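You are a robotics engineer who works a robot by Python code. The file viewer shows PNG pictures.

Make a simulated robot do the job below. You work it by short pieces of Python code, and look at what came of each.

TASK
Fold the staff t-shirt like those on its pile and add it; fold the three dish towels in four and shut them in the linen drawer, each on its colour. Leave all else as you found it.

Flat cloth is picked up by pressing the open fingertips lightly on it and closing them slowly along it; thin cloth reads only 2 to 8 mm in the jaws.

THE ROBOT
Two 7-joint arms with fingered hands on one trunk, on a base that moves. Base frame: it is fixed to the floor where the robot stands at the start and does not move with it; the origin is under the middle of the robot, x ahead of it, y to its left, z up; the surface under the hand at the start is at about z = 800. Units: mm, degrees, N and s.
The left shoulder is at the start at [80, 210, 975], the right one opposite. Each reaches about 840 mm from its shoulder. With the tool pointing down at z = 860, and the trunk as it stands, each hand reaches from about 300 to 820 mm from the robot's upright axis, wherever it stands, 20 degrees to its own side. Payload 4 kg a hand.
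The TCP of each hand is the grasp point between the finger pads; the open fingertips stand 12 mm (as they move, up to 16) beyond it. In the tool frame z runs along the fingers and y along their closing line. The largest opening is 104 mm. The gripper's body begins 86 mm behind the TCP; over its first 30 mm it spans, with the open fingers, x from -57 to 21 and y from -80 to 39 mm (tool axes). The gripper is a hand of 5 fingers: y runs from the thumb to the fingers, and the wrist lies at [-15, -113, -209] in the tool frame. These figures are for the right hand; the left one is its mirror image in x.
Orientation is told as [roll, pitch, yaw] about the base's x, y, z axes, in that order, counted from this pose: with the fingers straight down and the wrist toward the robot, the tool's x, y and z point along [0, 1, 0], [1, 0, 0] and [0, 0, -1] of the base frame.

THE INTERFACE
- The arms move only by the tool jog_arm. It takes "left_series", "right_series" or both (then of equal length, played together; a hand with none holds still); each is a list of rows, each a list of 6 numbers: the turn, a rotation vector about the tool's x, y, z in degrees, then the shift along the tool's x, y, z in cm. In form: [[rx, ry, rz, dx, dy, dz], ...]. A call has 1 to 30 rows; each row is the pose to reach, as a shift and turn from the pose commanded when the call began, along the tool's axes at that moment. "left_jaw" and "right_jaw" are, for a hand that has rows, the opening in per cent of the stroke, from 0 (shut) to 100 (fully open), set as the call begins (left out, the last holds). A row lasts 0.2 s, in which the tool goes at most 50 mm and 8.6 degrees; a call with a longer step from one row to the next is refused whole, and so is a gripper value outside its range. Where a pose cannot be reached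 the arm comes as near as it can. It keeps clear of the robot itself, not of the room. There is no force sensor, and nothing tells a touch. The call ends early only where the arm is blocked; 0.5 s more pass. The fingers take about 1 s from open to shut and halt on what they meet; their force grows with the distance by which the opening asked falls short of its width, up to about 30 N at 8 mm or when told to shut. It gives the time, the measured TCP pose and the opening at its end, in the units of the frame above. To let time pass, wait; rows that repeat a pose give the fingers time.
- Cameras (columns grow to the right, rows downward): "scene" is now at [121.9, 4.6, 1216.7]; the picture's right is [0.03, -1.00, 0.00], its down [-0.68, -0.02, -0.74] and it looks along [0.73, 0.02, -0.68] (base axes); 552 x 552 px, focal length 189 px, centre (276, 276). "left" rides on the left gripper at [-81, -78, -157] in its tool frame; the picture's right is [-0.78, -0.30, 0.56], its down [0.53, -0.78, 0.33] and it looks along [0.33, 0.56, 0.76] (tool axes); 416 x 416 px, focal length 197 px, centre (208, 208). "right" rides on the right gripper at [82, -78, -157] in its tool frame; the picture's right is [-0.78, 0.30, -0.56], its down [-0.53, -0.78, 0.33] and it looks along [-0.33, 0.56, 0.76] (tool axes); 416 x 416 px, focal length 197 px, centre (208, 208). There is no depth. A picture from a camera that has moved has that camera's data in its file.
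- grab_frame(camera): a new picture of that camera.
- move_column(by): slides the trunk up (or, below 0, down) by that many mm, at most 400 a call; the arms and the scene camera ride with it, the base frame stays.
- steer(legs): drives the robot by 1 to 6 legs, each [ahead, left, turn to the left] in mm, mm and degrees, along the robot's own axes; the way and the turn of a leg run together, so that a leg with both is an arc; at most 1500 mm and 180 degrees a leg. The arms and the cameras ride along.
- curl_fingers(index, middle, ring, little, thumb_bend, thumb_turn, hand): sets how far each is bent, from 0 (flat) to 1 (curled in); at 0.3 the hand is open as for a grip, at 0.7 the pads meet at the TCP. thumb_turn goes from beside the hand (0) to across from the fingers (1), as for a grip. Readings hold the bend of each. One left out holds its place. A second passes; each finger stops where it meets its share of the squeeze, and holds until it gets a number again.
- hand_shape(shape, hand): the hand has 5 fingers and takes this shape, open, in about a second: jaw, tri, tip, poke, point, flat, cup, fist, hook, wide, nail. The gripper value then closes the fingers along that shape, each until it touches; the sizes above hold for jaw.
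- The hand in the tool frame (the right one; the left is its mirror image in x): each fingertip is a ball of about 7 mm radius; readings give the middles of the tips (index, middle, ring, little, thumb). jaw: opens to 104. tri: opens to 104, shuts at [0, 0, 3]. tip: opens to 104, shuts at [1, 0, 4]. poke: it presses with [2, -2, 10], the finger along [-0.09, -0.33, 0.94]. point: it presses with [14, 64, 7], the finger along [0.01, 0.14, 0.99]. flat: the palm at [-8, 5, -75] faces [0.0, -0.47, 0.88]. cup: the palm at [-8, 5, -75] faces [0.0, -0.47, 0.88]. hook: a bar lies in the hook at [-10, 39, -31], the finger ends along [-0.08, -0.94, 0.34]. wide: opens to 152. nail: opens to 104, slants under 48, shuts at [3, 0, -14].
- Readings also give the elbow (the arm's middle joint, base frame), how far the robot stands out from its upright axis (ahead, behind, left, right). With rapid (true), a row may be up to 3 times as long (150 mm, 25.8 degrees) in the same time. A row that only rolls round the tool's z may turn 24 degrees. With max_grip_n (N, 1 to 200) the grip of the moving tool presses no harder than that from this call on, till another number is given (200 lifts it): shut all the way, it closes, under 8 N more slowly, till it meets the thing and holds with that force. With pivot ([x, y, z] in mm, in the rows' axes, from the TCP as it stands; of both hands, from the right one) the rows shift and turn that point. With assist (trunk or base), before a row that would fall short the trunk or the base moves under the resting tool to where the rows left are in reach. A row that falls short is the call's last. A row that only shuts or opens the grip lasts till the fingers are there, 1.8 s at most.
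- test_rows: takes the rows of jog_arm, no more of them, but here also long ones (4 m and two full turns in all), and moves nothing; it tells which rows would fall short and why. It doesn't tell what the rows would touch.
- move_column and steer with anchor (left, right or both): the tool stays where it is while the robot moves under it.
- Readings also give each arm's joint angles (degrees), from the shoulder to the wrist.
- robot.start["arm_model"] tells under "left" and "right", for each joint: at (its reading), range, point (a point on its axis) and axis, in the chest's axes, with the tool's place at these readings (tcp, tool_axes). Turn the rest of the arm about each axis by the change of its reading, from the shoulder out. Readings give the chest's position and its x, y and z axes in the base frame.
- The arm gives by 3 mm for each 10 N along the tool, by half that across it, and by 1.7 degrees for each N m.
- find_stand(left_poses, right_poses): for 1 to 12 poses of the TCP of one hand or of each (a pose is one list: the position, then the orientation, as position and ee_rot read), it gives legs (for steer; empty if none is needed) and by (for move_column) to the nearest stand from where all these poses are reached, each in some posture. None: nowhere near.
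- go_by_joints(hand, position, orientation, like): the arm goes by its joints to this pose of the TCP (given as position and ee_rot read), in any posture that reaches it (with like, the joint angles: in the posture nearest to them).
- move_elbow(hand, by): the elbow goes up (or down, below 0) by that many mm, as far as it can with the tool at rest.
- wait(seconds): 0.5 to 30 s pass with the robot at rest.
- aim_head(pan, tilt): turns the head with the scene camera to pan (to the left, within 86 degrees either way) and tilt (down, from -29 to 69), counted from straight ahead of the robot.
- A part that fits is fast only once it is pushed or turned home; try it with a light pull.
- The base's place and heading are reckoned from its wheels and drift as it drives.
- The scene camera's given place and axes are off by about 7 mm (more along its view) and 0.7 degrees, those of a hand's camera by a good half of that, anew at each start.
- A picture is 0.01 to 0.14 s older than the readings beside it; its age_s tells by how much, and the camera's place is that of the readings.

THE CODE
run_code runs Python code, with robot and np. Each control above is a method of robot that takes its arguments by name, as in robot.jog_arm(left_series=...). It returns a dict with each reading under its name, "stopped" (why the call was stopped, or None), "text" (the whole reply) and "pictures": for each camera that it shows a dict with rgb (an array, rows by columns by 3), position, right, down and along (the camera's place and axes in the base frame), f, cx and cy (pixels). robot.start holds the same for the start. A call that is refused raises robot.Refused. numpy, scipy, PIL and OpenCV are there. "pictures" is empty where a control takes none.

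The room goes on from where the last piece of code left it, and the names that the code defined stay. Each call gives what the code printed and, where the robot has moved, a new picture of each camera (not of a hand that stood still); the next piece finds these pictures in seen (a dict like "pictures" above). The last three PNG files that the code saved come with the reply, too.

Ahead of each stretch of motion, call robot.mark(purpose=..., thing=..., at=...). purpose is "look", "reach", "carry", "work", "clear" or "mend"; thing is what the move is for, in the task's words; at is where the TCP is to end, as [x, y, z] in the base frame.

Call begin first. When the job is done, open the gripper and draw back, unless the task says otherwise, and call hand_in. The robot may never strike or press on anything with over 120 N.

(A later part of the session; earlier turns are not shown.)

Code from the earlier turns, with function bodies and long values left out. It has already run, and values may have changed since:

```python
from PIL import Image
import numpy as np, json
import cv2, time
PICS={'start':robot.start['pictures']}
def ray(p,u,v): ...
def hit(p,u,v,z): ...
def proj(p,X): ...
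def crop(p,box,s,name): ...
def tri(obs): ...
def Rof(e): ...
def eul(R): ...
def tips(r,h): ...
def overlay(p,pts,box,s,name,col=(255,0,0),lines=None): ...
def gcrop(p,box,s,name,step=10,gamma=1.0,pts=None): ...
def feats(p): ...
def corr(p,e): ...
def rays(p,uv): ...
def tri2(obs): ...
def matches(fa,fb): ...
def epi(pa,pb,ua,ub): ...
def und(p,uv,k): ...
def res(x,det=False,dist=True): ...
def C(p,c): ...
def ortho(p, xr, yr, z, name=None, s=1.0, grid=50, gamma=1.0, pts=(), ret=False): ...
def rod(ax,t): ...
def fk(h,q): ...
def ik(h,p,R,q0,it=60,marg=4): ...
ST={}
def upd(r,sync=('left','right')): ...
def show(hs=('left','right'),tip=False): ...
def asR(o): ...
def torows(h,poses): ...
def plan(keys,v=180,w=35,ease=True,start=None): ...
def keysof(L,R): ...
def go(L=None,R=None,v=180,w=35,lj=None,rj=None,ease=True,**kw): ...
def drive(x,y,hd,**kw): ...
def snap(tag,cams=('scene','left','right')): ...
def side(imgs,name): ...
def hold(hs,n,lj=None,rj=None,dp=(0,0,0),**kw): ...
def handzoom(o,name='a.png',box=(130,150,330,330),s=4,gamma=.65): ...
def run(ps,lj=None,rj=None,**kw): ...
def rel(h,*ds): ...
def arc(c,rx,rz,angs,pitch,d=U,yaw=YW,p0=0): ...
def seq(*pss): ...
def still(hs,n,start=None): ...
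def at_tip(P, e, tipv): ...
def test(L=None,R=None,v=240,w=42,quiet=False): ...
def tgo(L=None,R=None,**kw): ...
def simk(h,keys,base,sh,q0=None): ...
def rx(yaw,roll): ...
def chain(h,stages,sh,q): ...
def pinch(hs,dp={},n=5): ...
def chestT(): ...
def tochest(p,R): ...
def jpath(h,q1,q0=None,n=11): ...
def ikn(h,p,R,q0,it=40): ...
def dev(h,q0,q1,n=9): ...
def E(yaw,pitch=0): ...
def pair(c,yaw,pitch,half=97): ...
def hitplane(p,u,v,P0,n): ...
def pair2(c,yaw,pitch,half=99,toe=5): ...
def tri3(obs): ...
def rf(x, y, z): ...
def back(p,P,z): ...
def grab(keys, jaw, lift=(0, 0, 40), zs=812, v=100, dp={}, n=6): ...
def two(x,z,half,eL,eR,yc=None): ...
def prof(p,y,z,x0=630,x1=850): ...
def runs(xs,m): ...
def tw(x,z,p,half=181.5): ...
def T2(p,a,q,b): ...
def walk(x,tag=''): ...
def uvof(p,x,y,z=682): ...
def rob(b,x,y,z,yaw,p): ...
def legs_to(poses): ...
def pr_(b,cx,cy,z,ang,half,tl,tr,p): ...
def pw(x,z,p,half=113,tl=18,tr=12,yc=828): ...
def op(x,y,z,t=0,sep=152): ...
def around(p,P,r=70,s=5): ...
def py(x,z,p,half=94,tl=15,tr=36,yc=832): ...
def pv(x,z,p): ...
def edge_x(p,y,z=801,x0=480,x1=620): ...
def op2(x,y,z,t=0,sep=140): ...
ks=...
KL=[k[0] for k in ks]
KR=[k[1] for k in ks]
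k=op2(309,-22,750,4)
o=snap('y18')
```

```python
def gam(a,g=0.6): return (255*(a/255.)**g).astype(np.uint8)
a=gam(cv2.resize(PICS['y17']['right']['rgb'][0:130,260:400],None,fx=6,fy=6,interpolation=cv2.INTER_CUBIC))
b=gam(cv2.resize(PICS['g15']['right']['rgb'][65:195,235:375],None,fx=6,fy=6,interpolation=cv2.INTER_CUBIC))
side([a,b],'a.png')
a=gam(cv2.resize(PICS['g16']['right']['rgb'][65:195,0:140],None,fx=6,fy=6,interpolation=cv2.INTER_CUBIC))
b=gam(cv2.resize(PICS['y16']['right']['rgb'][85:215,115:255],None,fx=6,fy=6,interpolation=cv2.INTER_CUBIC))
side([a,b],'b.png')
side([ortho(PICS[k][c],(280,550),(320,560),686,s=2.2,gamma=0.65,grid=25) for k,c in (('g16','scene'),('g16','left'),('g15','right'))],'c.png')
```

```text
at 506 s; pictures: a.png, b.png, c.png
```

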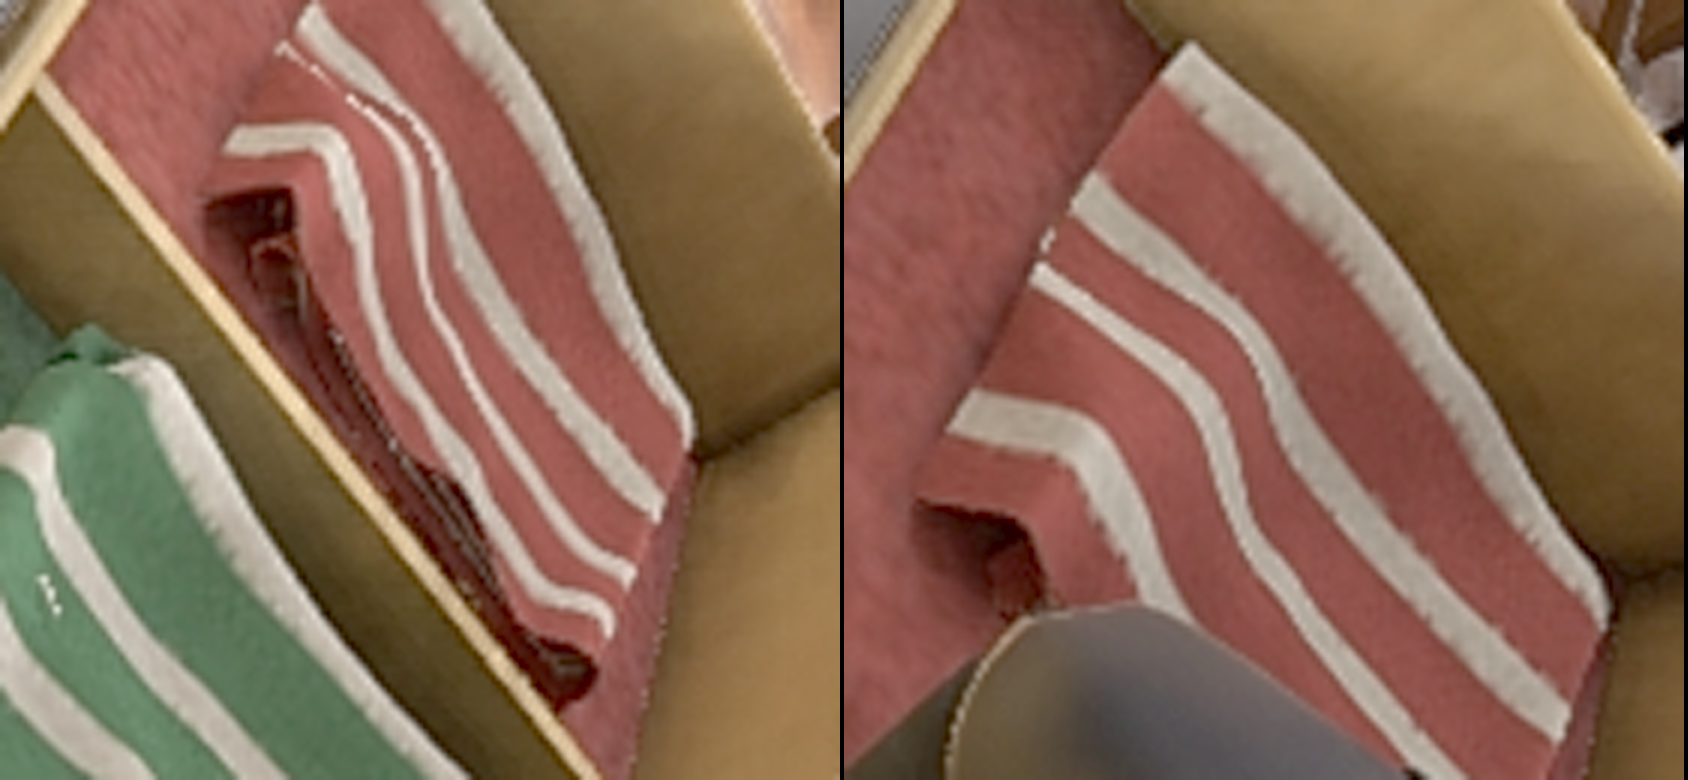

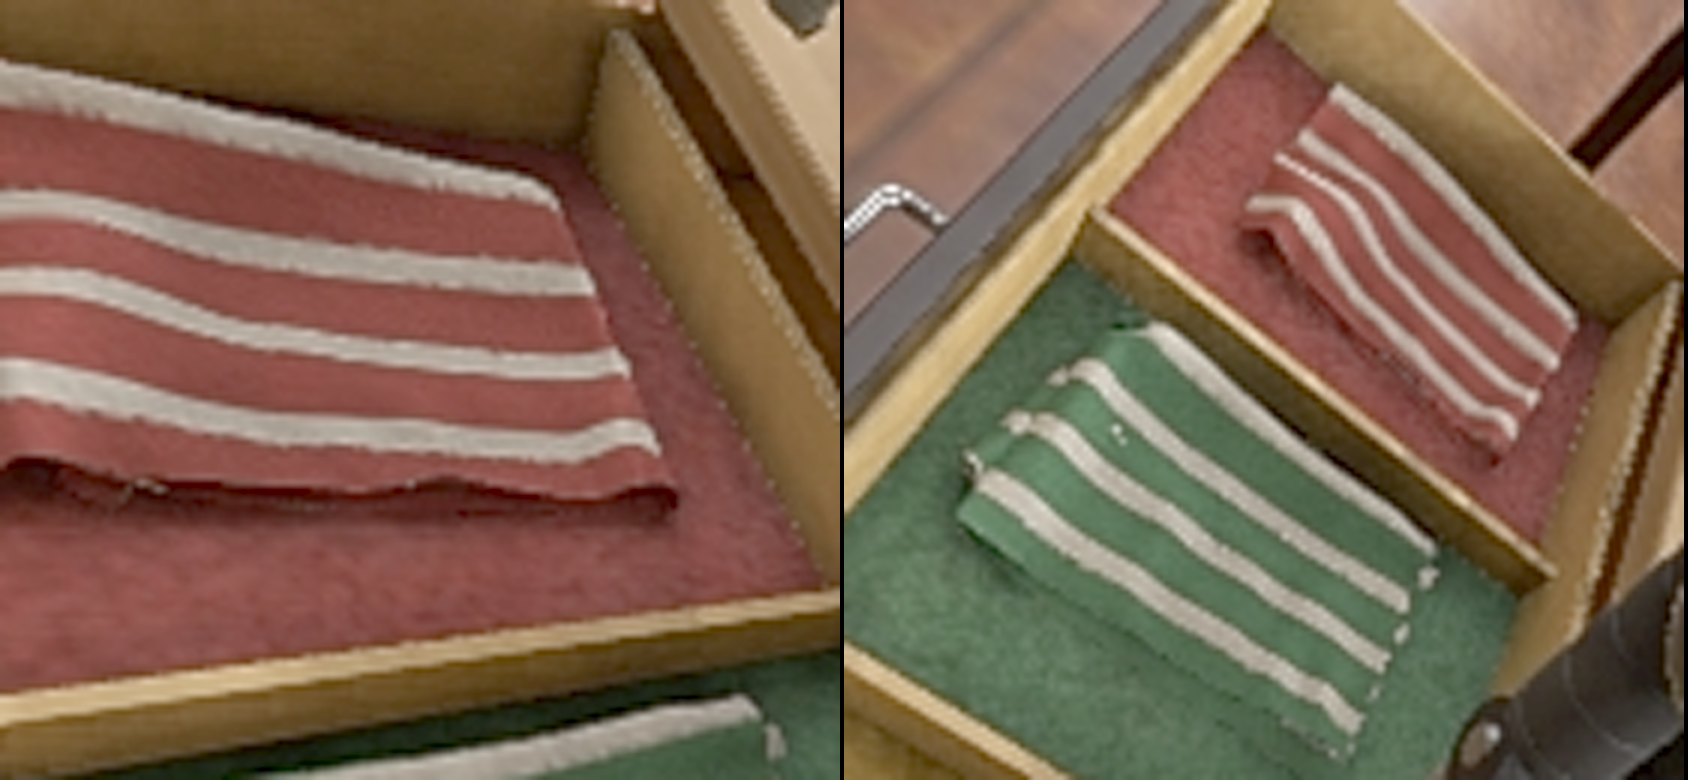

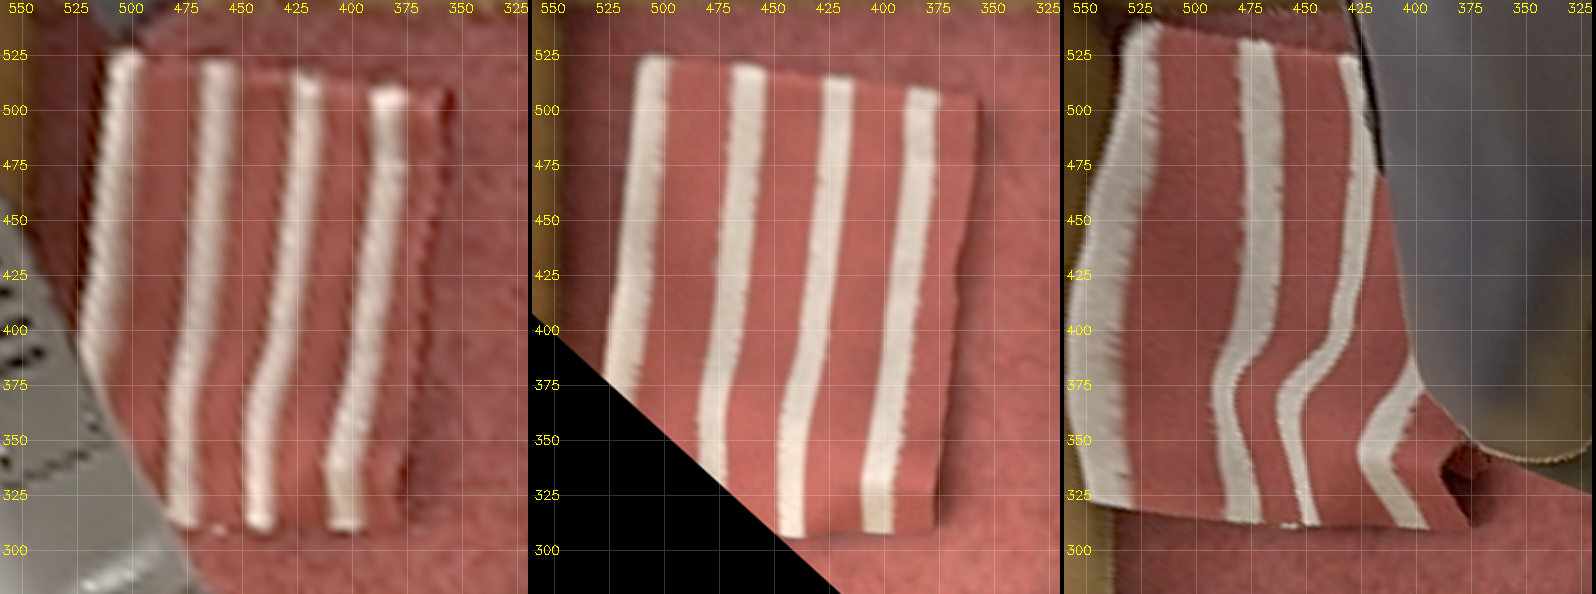

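```python
p=o['scene']
side([ortho(p,(150,300),(-300,650),z,s=1.6,gamma=0.6) for z in (755,)],'a.png')
ortho(p,(150,300),(-300,650),665,'b.png',s=1.6,gamma=0.6)
print([(y,edge_x(p,y)) for y in (700,600,50,-50)])
Ud=np.array([np.cos(np.radians(-1.6)),np.sin(np.radians(-1.6)),0]); P0=np.array([228,275,697.])
for pit in (-45,):
    K=[([300,230,880],E(-15,-18)),([195,275,800],E(-2,-32)),(P0-45*Ud,E(-1.6,pit)),(P0-12*Ud,E(-1.6,pit)),(P0+160*Ud,E(-1.6,pit)),(P0+328*Ud,E(-1.6,pit))]
    print(test(K,None))
    chain('left',[(tuple(ST['robot x, y, heading']),K)],1203,np.array(ST['left_joint angles']))
```

```text
[(700, np.float64(557.5)), (600, np.float64(554.5)), (50, np.float64(538.0)), (-50, np.float64(535.0))]
22 rows: every row is in reach
True
  l 0 [12, -8, 39, 119, 53, -83, -55] elb [23, 184, -294] wr [200, 386, -159]
  l 0 [26, -33, 41, 104, 93, -64, -93] elb [-74, 119, -243] wr [51, 389, -286]
  l 0 [29, -21, 45, 67, 106, -79, -126] elb [-20, 139, -275] wr [18, 388, -438]
  l 0 [33, -18, 39, 68, 105, -75, -125] elb [-7, 140, -280] wr [51, 389, -438]
  l 0 [33, -3, 17, 61, 107, -52, -124] elb [53, 186, -298] wr [223, 390, -438]
  l 0 [23, 25, 18, 30, 115, -41, -137] elb [181, 246, -279] wr [391, 392, -438]
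at 506 s; pictures: scene, a.png, b.png
```

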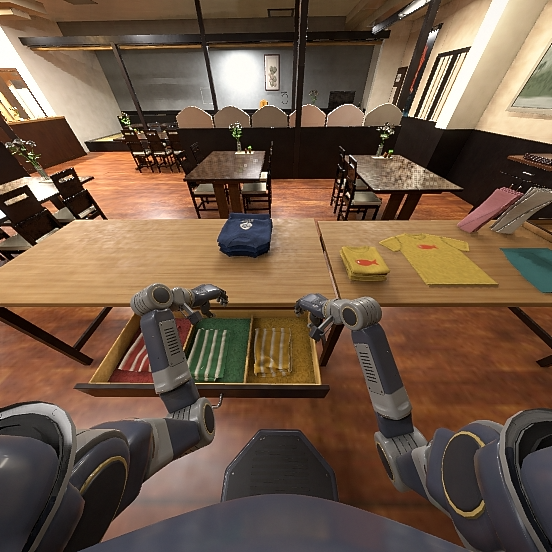

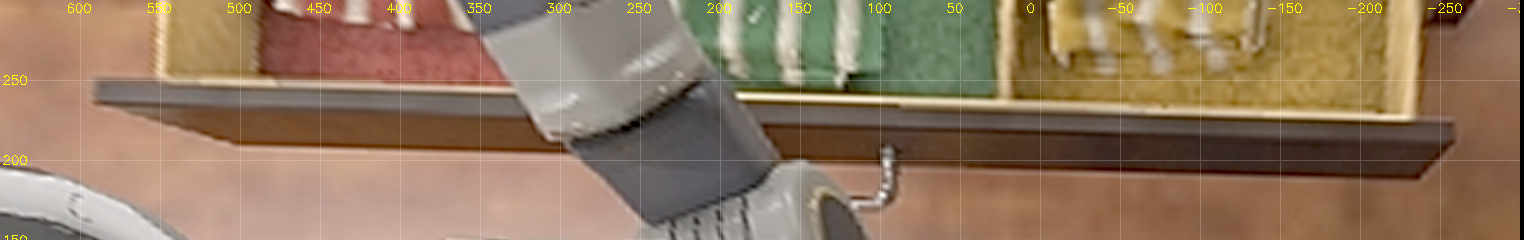

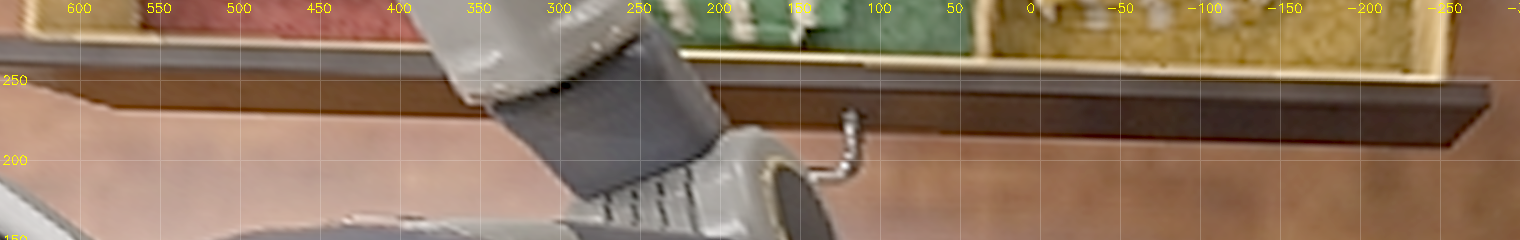

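```python
robot.mark(purpose='reach',thing='linen drawer',at=[205,280,697])
P0=np.array([213,280,697.]); e=E(-1.6,-45)
tgo([([300,235,880],E(-15,-18)),([192,282,800],E(-2,-32)),(P0-28*Ud+[0,0,15],E(-1.6,-43)),(P0-8*Ud,e)],None,v=[200,170,130,60],w=45,lj=0)
show(['left'])
o=snap('c1'); Image.fromarray(gam(o['left']['rgb'],0.7)).resize((832,832),Image.BICUBIC).save('b.png')
```

```text
left pos [204.1, 276.7, 695.2] cmd [205.0, 280.2, 697.0] rot [-0.3, -44.9, -1.4] gap 0.0 elb [-45.3, 41.2, 918.3] q [48.2, -15.2, 34.8, 67.2, 95.2, -83.5, -124.2]
t 509.8 base [-76.8, -89.7, -2.1] chest [-75.9, -88.8, 1204.8]
at 510 s; pictures: scene, left, b.png
```

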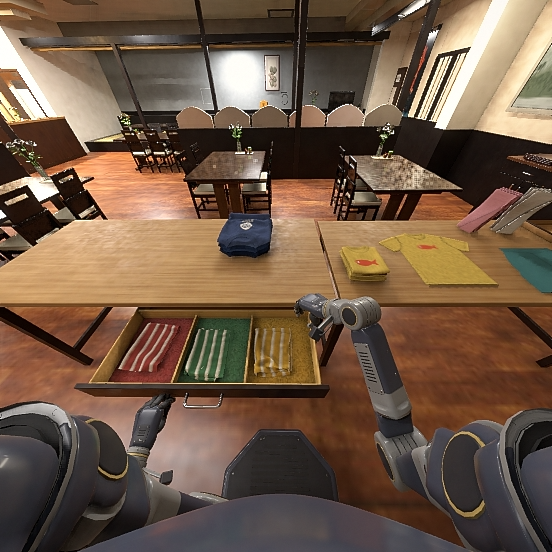

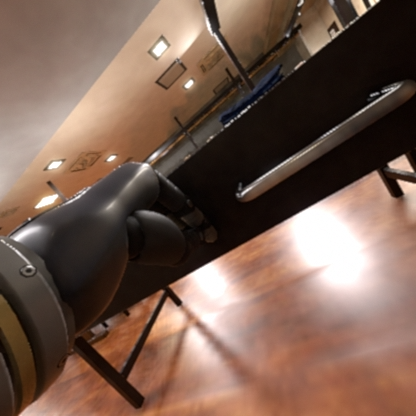

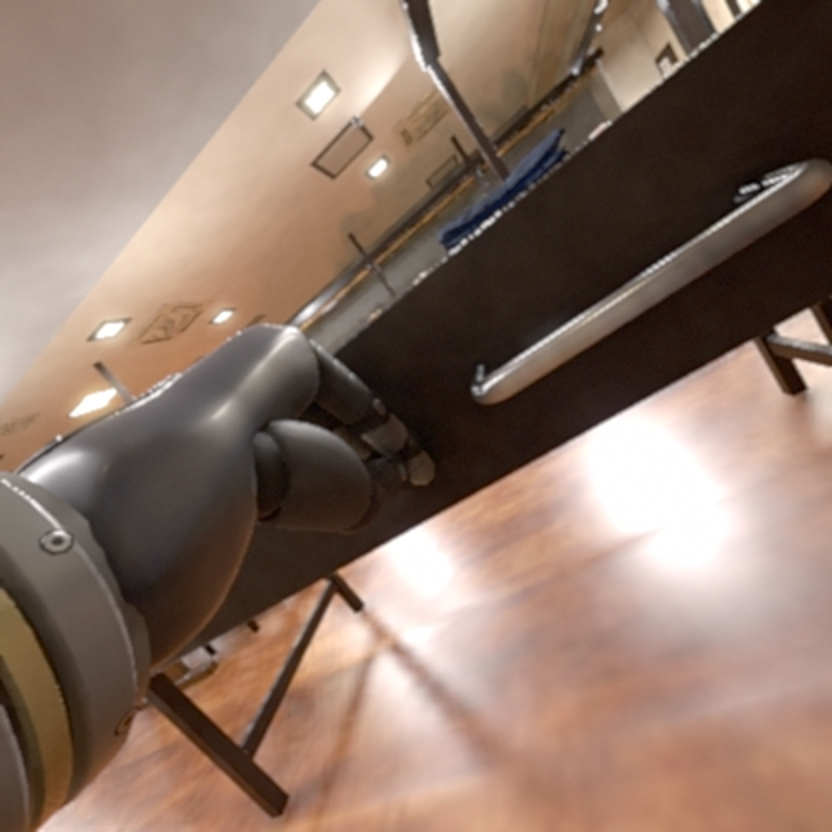

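```python
robot.mark(purpose='work',thing='linen drawer',at=[551,271,697])
tgo([(P0+12*Ud,e),(P0+295*Ud,e),(P0+326*Ud,e)],None,v=[40,110,45])
show(['left']); print(ST['left_fingertips'])
o=snap('c2'); Image.fromarray(gam(o['left']['rgb'],0.6)).resize((832,832),Image.BICUBIC).save('b.png')
gcrop(o['scene'],(110,280,350,350),6,'a.png',gamma=0.6)
```

```text
left pos [535.1, 270.2, 696.1] cmd [538.9, 270.9, 697.0] rot [-0.3, -45.1, -1.3] gap 0.0 elb [87.6, 155.0, 917.1] q [28.9, 19.9, 6.8, 36.1, 120.2, -40.2, -135.3]
t 514.1 base [-76.8, -89.7, -2.1] chest [-75.6, -88.6, 1204.8]
[[-7.6, 0.5, 3.1], [7.9, 1.8, 3.0], [27.2, 4.0, 0.0], [42.4, 4.9, -11.4], [-0.9, 4.6, -1.3]]
at 514 s; pictures: scene, left, b.png, a.png
```

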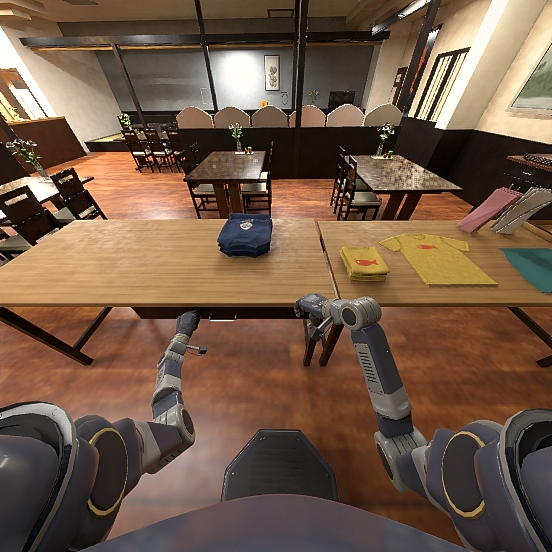

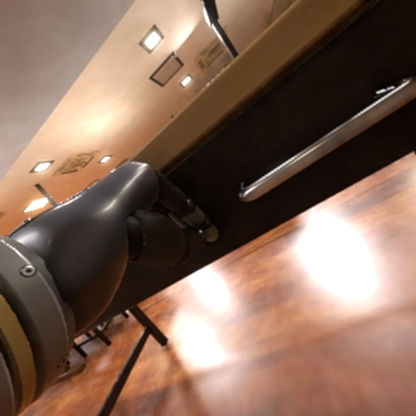

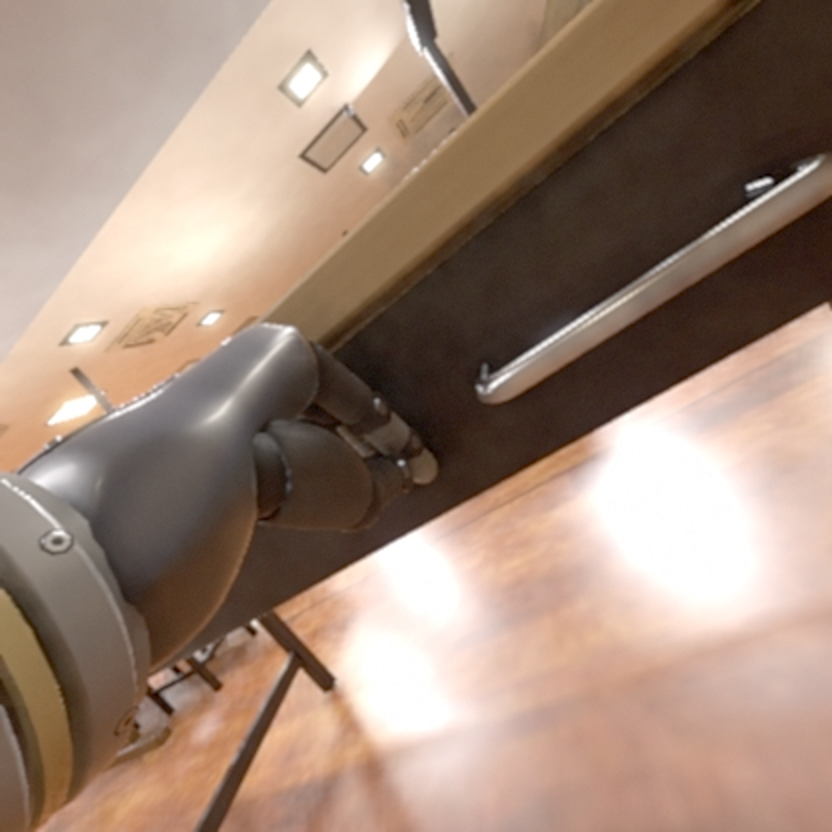

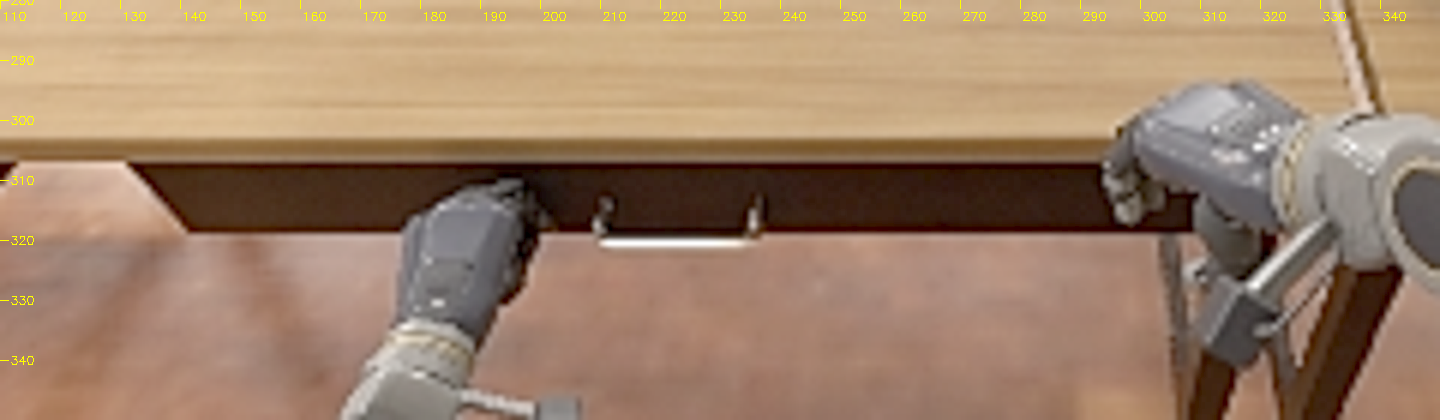

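```python
def trans(p,y,z,x0,x1,sign,ch=0):
    xs=np.arange(x0,x1,0.25); vs=[]
    for dy in range(-30,31,3):
        X=np.stack([xs,np.full_like(xs,y+dy),np.full_like(xs,z)],-1)[None]; uv=proj(p,X).astype(np.float32)-0.5
        vs.append(cv2.remap(p['rgb'],uv[...,0],uv[...,1],cv2.INTER_LINEAR)[0].astype(float)[:,ch])
    v=np.mean(vs,0); g=np.gradient(cv2.GaussianBlur(v[None],(0,0),8)[0])*sign; return float(xs[g.argmax()])
def setback(p,ys):
    for y in ys:
        eb=trans(p,y,770,500,610,+1,1); pb=trans(p,y,660,490,640,-1,0); print('  y',y,'slab lower edge',eb,'panel bottom',pb,'diff',pb-eb)
for k in ('start','up','d1','d2'):
    pp=[v for kk,v in walk(PICS[k]) if v['rgb'].shape[0]==552]
    if pp: print(k,np.round(pp[0]['position'])); setback(pp[0],(20,330))
print('now'); setback(o['scene'],(-60,20,450))
```

```text
start [ 122.    5. 1217.]
  y 20 slab lower edge 592.25 panel bottom 576.5 diff -15.75
  y 330 slab lower edge 550.75 panel bottom 565.25 diff 14.5
up [ 117.   24. 1463.]
  y 20 slab lower edge 587.0 panel bottom 581.25 diff -5.75
  y 330 slab lower edge 575.25 panel bottom 570.5 diff -4.75
d1 [  98.  404. 1477.]
  y 20 slab lower edge 593.0 panel bottom 588.0 diff -5.0
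  y 330 slab lower edge 584.0 panel bottom 579.0 diff -5.0
d2 [  98.  404. 1477.]
  y 20 slab lower edge 593.0 panel bottom 587.75 diff -5.25
  y 330 slab lower edge 584.0 panel bottom 578.5 diff -5.5
now
  y -60 slab lower edge 558.25 panel bottom 545.0 diff -13.25
  y 20 slab lower edge 560.5 panel bottom 547.25 diff -13.25
  y 450 slab lower edge 551.5 panel bottom 559.75 diff 8.25
at 514 s; pictures: none, as the robot has not moved
```

```python
def setback(p,ys):
    for y in ys:
        et=trans(p,y,801,500,610,+1,1); pb=trans(p,y,660,490,640,-1,0); print('  y',y,'edge (as z 801)',et,'panel bottom',pb,'diff',pb-et)
for k in ('up','d1'):
    pp=[v for kk,v in walk(PICS[k]) if v['rgb'].shape[0]==552]; print(k); setback(pp[0],(20,330))
print('now'); setback(o['scene'],(-60,20,60))
pp=[v for kk,v in walk(PICS['d1']) if v['rgb'].shape[0]==552][0]
side([ortho(pp,(500,700),(-50,350),660,s=2,gamma=0.6,grid=25),ortho(o['scene'],(470,670),(-50,350),660,s=2,gamma=0.6,grid=25)],'a.png')
```

```text
up
  y 20 edge (as z 801) 566.0 panel bottom 581.25 diff 15.25
  y 330 edge (as z 801) 554.25 panel bottom 570.5 diff 16.25
d1
  y 20 edge (as z 801) 572.0 panel bottom 588.0 diff 16.0
  y 330 edge (as z 801) 562.75 panel bottom 579.0 diff 16.25
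now
  y -60 edge (as z 801) 534.5 panel bottom 545.0 diff 10.5
  y 20 edge (as z 801) 536.75 panel bottom 547.25 diff 10.5
  y 60 edge (as z 801) 538.0 panel bottom 548.5 diff 10.5
at 514 s; pictures: a.png
```

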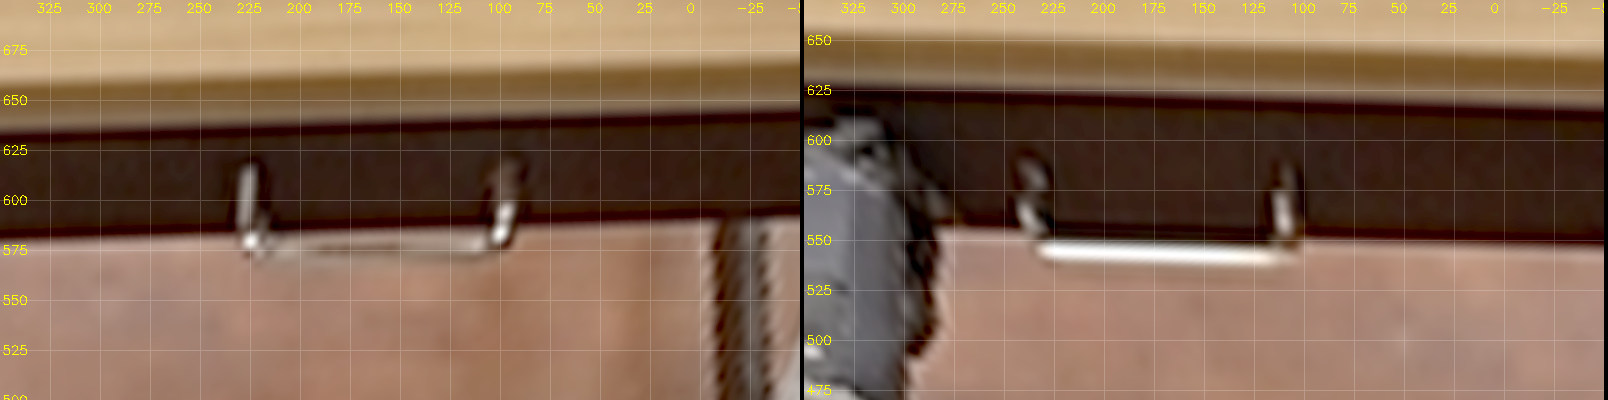

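```python
go([(P0+335*Ud,e)],None,v=20)
show(['left']); print(ST['left_fingertips'])
o=snap('c3'); setback(o['scene'],(-60,20,60))
```

```text
left pos [543.7, 269.5, 695.6] cmd [547.9, 270.6, 697.0] rot [-0.4, -45.0, -1.2] gap 0.0 elb [95.1, 156.0, 921.0] q [28.2, 21.4, 7.3, 34.1, 120.8, -40.1, -136.2]
t 517.5 base [-76.9, -89.7, -2.1] chest [-76.3, -88.7, 1204.8]
[[-7.6, 0.5, 3.1], [8.1, 0.9, 2.8], [27.2, 4.0, 0.0], [42.4, 4.9, -11.4], [-0.9, 4.6, -1.3]]
  y -60 edge (as z 801) 534.5 panel bottom 550.5 diff 16.0
  y 20 edge (as z 801) 536.75 panel bottom 552.75 diff 16.0
  y 60 edge (as z 801) 537.75 panel bottom 554.0 diff 16.25
at 518 s; pictures: scene, left
```

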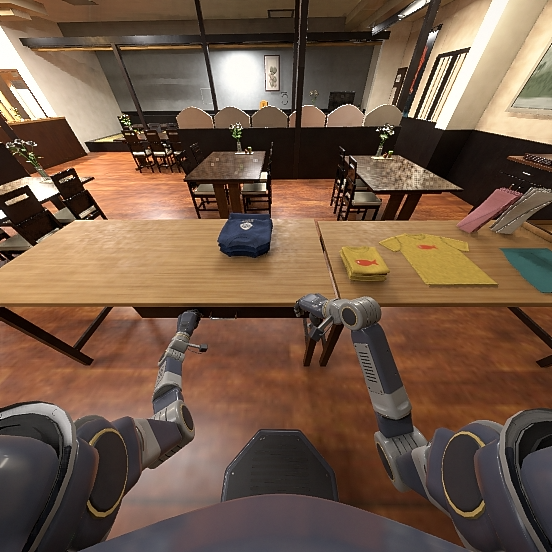

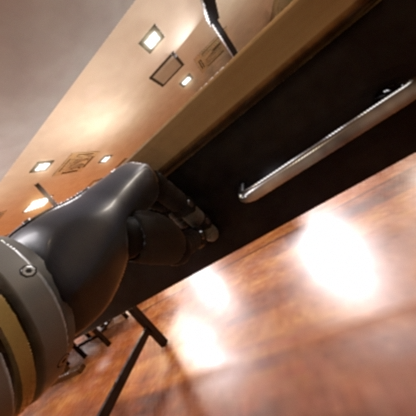

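```python
go([(P0+338*Ud,e)],None,v=15)
show(['left'])
o=snap('c4'); setback(o['scene'],(-60,20,60))
robot.mark(purpose='clear',thing='linen drawer',at=[385,200,900])
tgo([(P0+250*Ud+[0,0,10],E(-1.6,-42)),([400,240,810],E(-5,-25)),([385,190,900],E(-10,-10))],None,v=[110,170,150],w=35,lj=60)
show(['left','right'])
o=snap('c5'); setback(o['scene'],(-60,20))
side([ortho(o['scene'],(780,1280),(-80,380),900,s=1.6,gamma=0.7),gam(cv2.resize(o['scene']['rgb'][200:270,205:285],(914,800),interpolation=cv2.INTER_CUBIC),0.7)],'a.png')
```

```text
left pos [543.8, 269.5, 696.5] cmd [550.9, 270.6, 697.0] rot [-0.3, -45.1, -1.3] gap 0.0 elb [98.4, 155.4, 918.3] q [27.9, 21.8, 7.6, 33.4, 121.3, -40.2, -137.0]
t 518.8 base [-76.9, -89.7, -2.1] chest [-76.3, -87.4, 1204.6]
  y -60 edge (as z 801) 534.25 panel bottom 550.25 diff 16.0
  y 20 edge (as z 801) 536.5 panel bottom 552.5 diff 16.0
  y 60 edge (as z 801) 537.75 panel bottom 553.75 diff 16.0
left pos [385.7, 192.1, 902.0] cmd [385.0, 190.0, 900.0] rot [-0.1, -9.8, -9.7] gap 61.6 elb [24.7, 129.0, 905.2] q [29.1, 7.2, -1.1, 116.8, 25.5, -83.8, -28.9]
right pos [384.6, -186.5, 901.1] cmd [385.0, -185.0, 900.0] rot [-0.2, -8.3, 34.9] gap 37.6 elb [45.0, -350.5, 911.4] q [32.4, 15.7, -44.2, 112.4, 26.6, -79.6, -16.3]
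t 522.2 base [-76.8, -89.7, -2.1] chest [-74.8, -87.7, 1204.6]
  y -60 edge (as z 801) 534.5 panel bottom 550.75 diff 16.25
  y 20 edge (as z 801) 536.75 panel bottom 553.0 diff 16.25
at 522 s; pictures: scene, left, a.png
```

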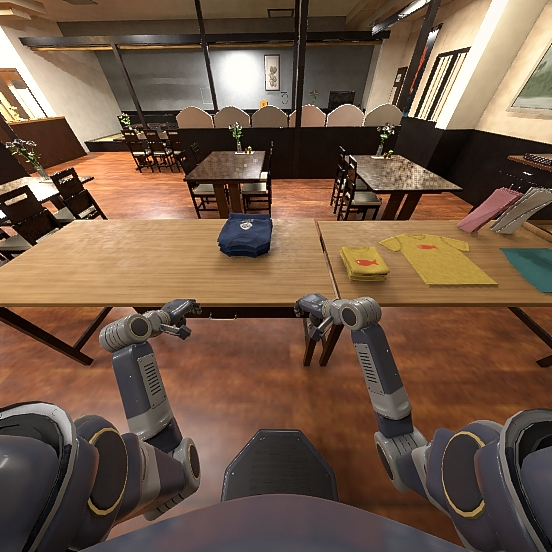

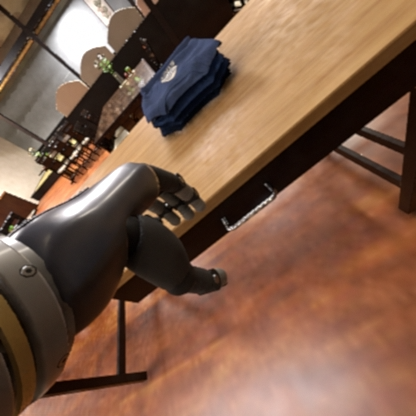

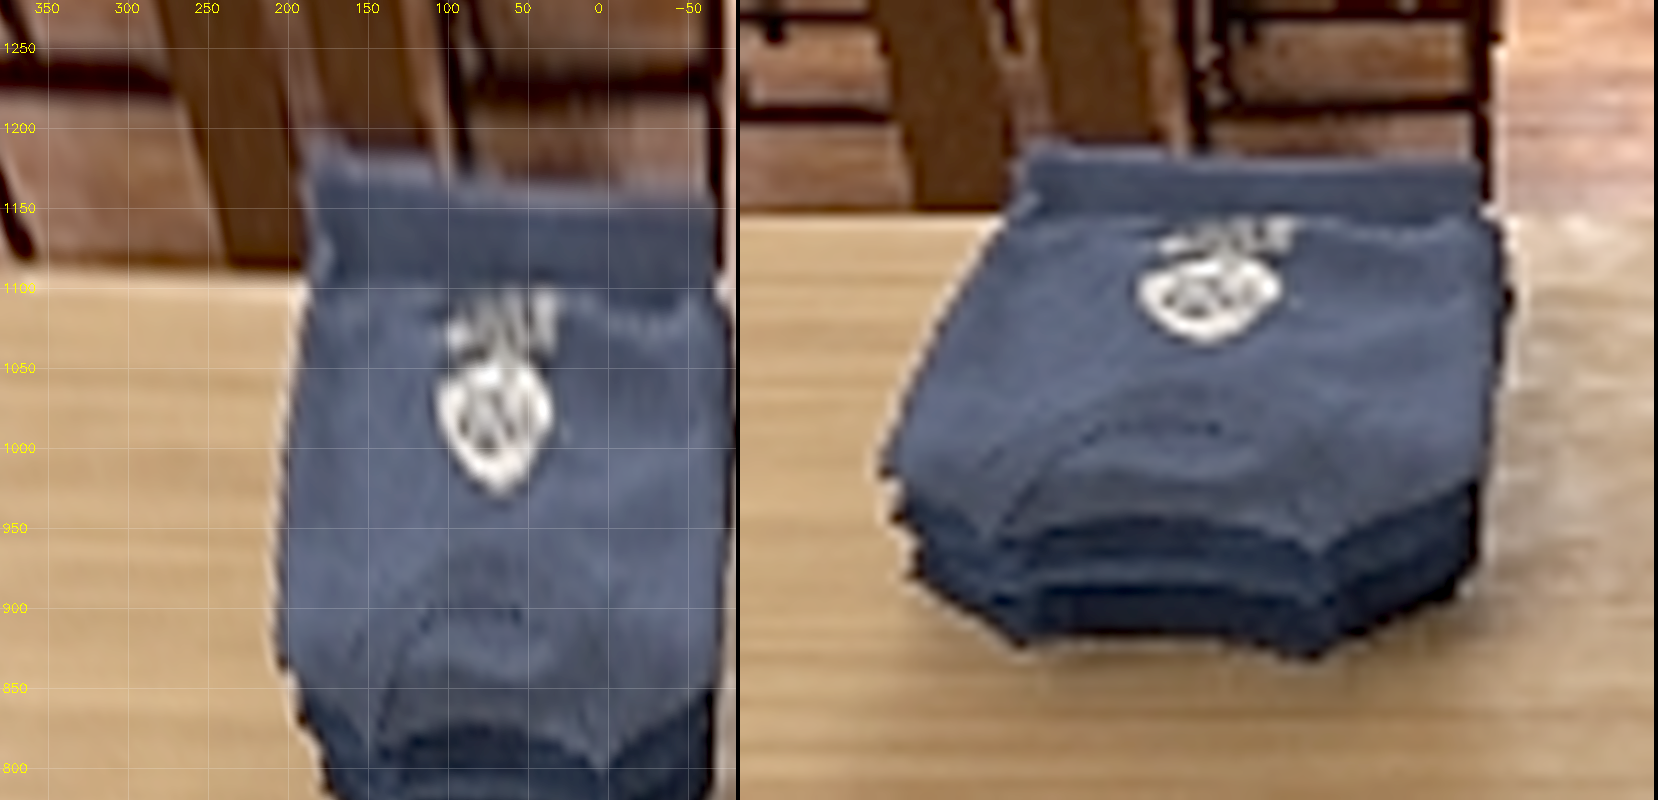

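Request:
hand_in()

```text
Handed in.
```

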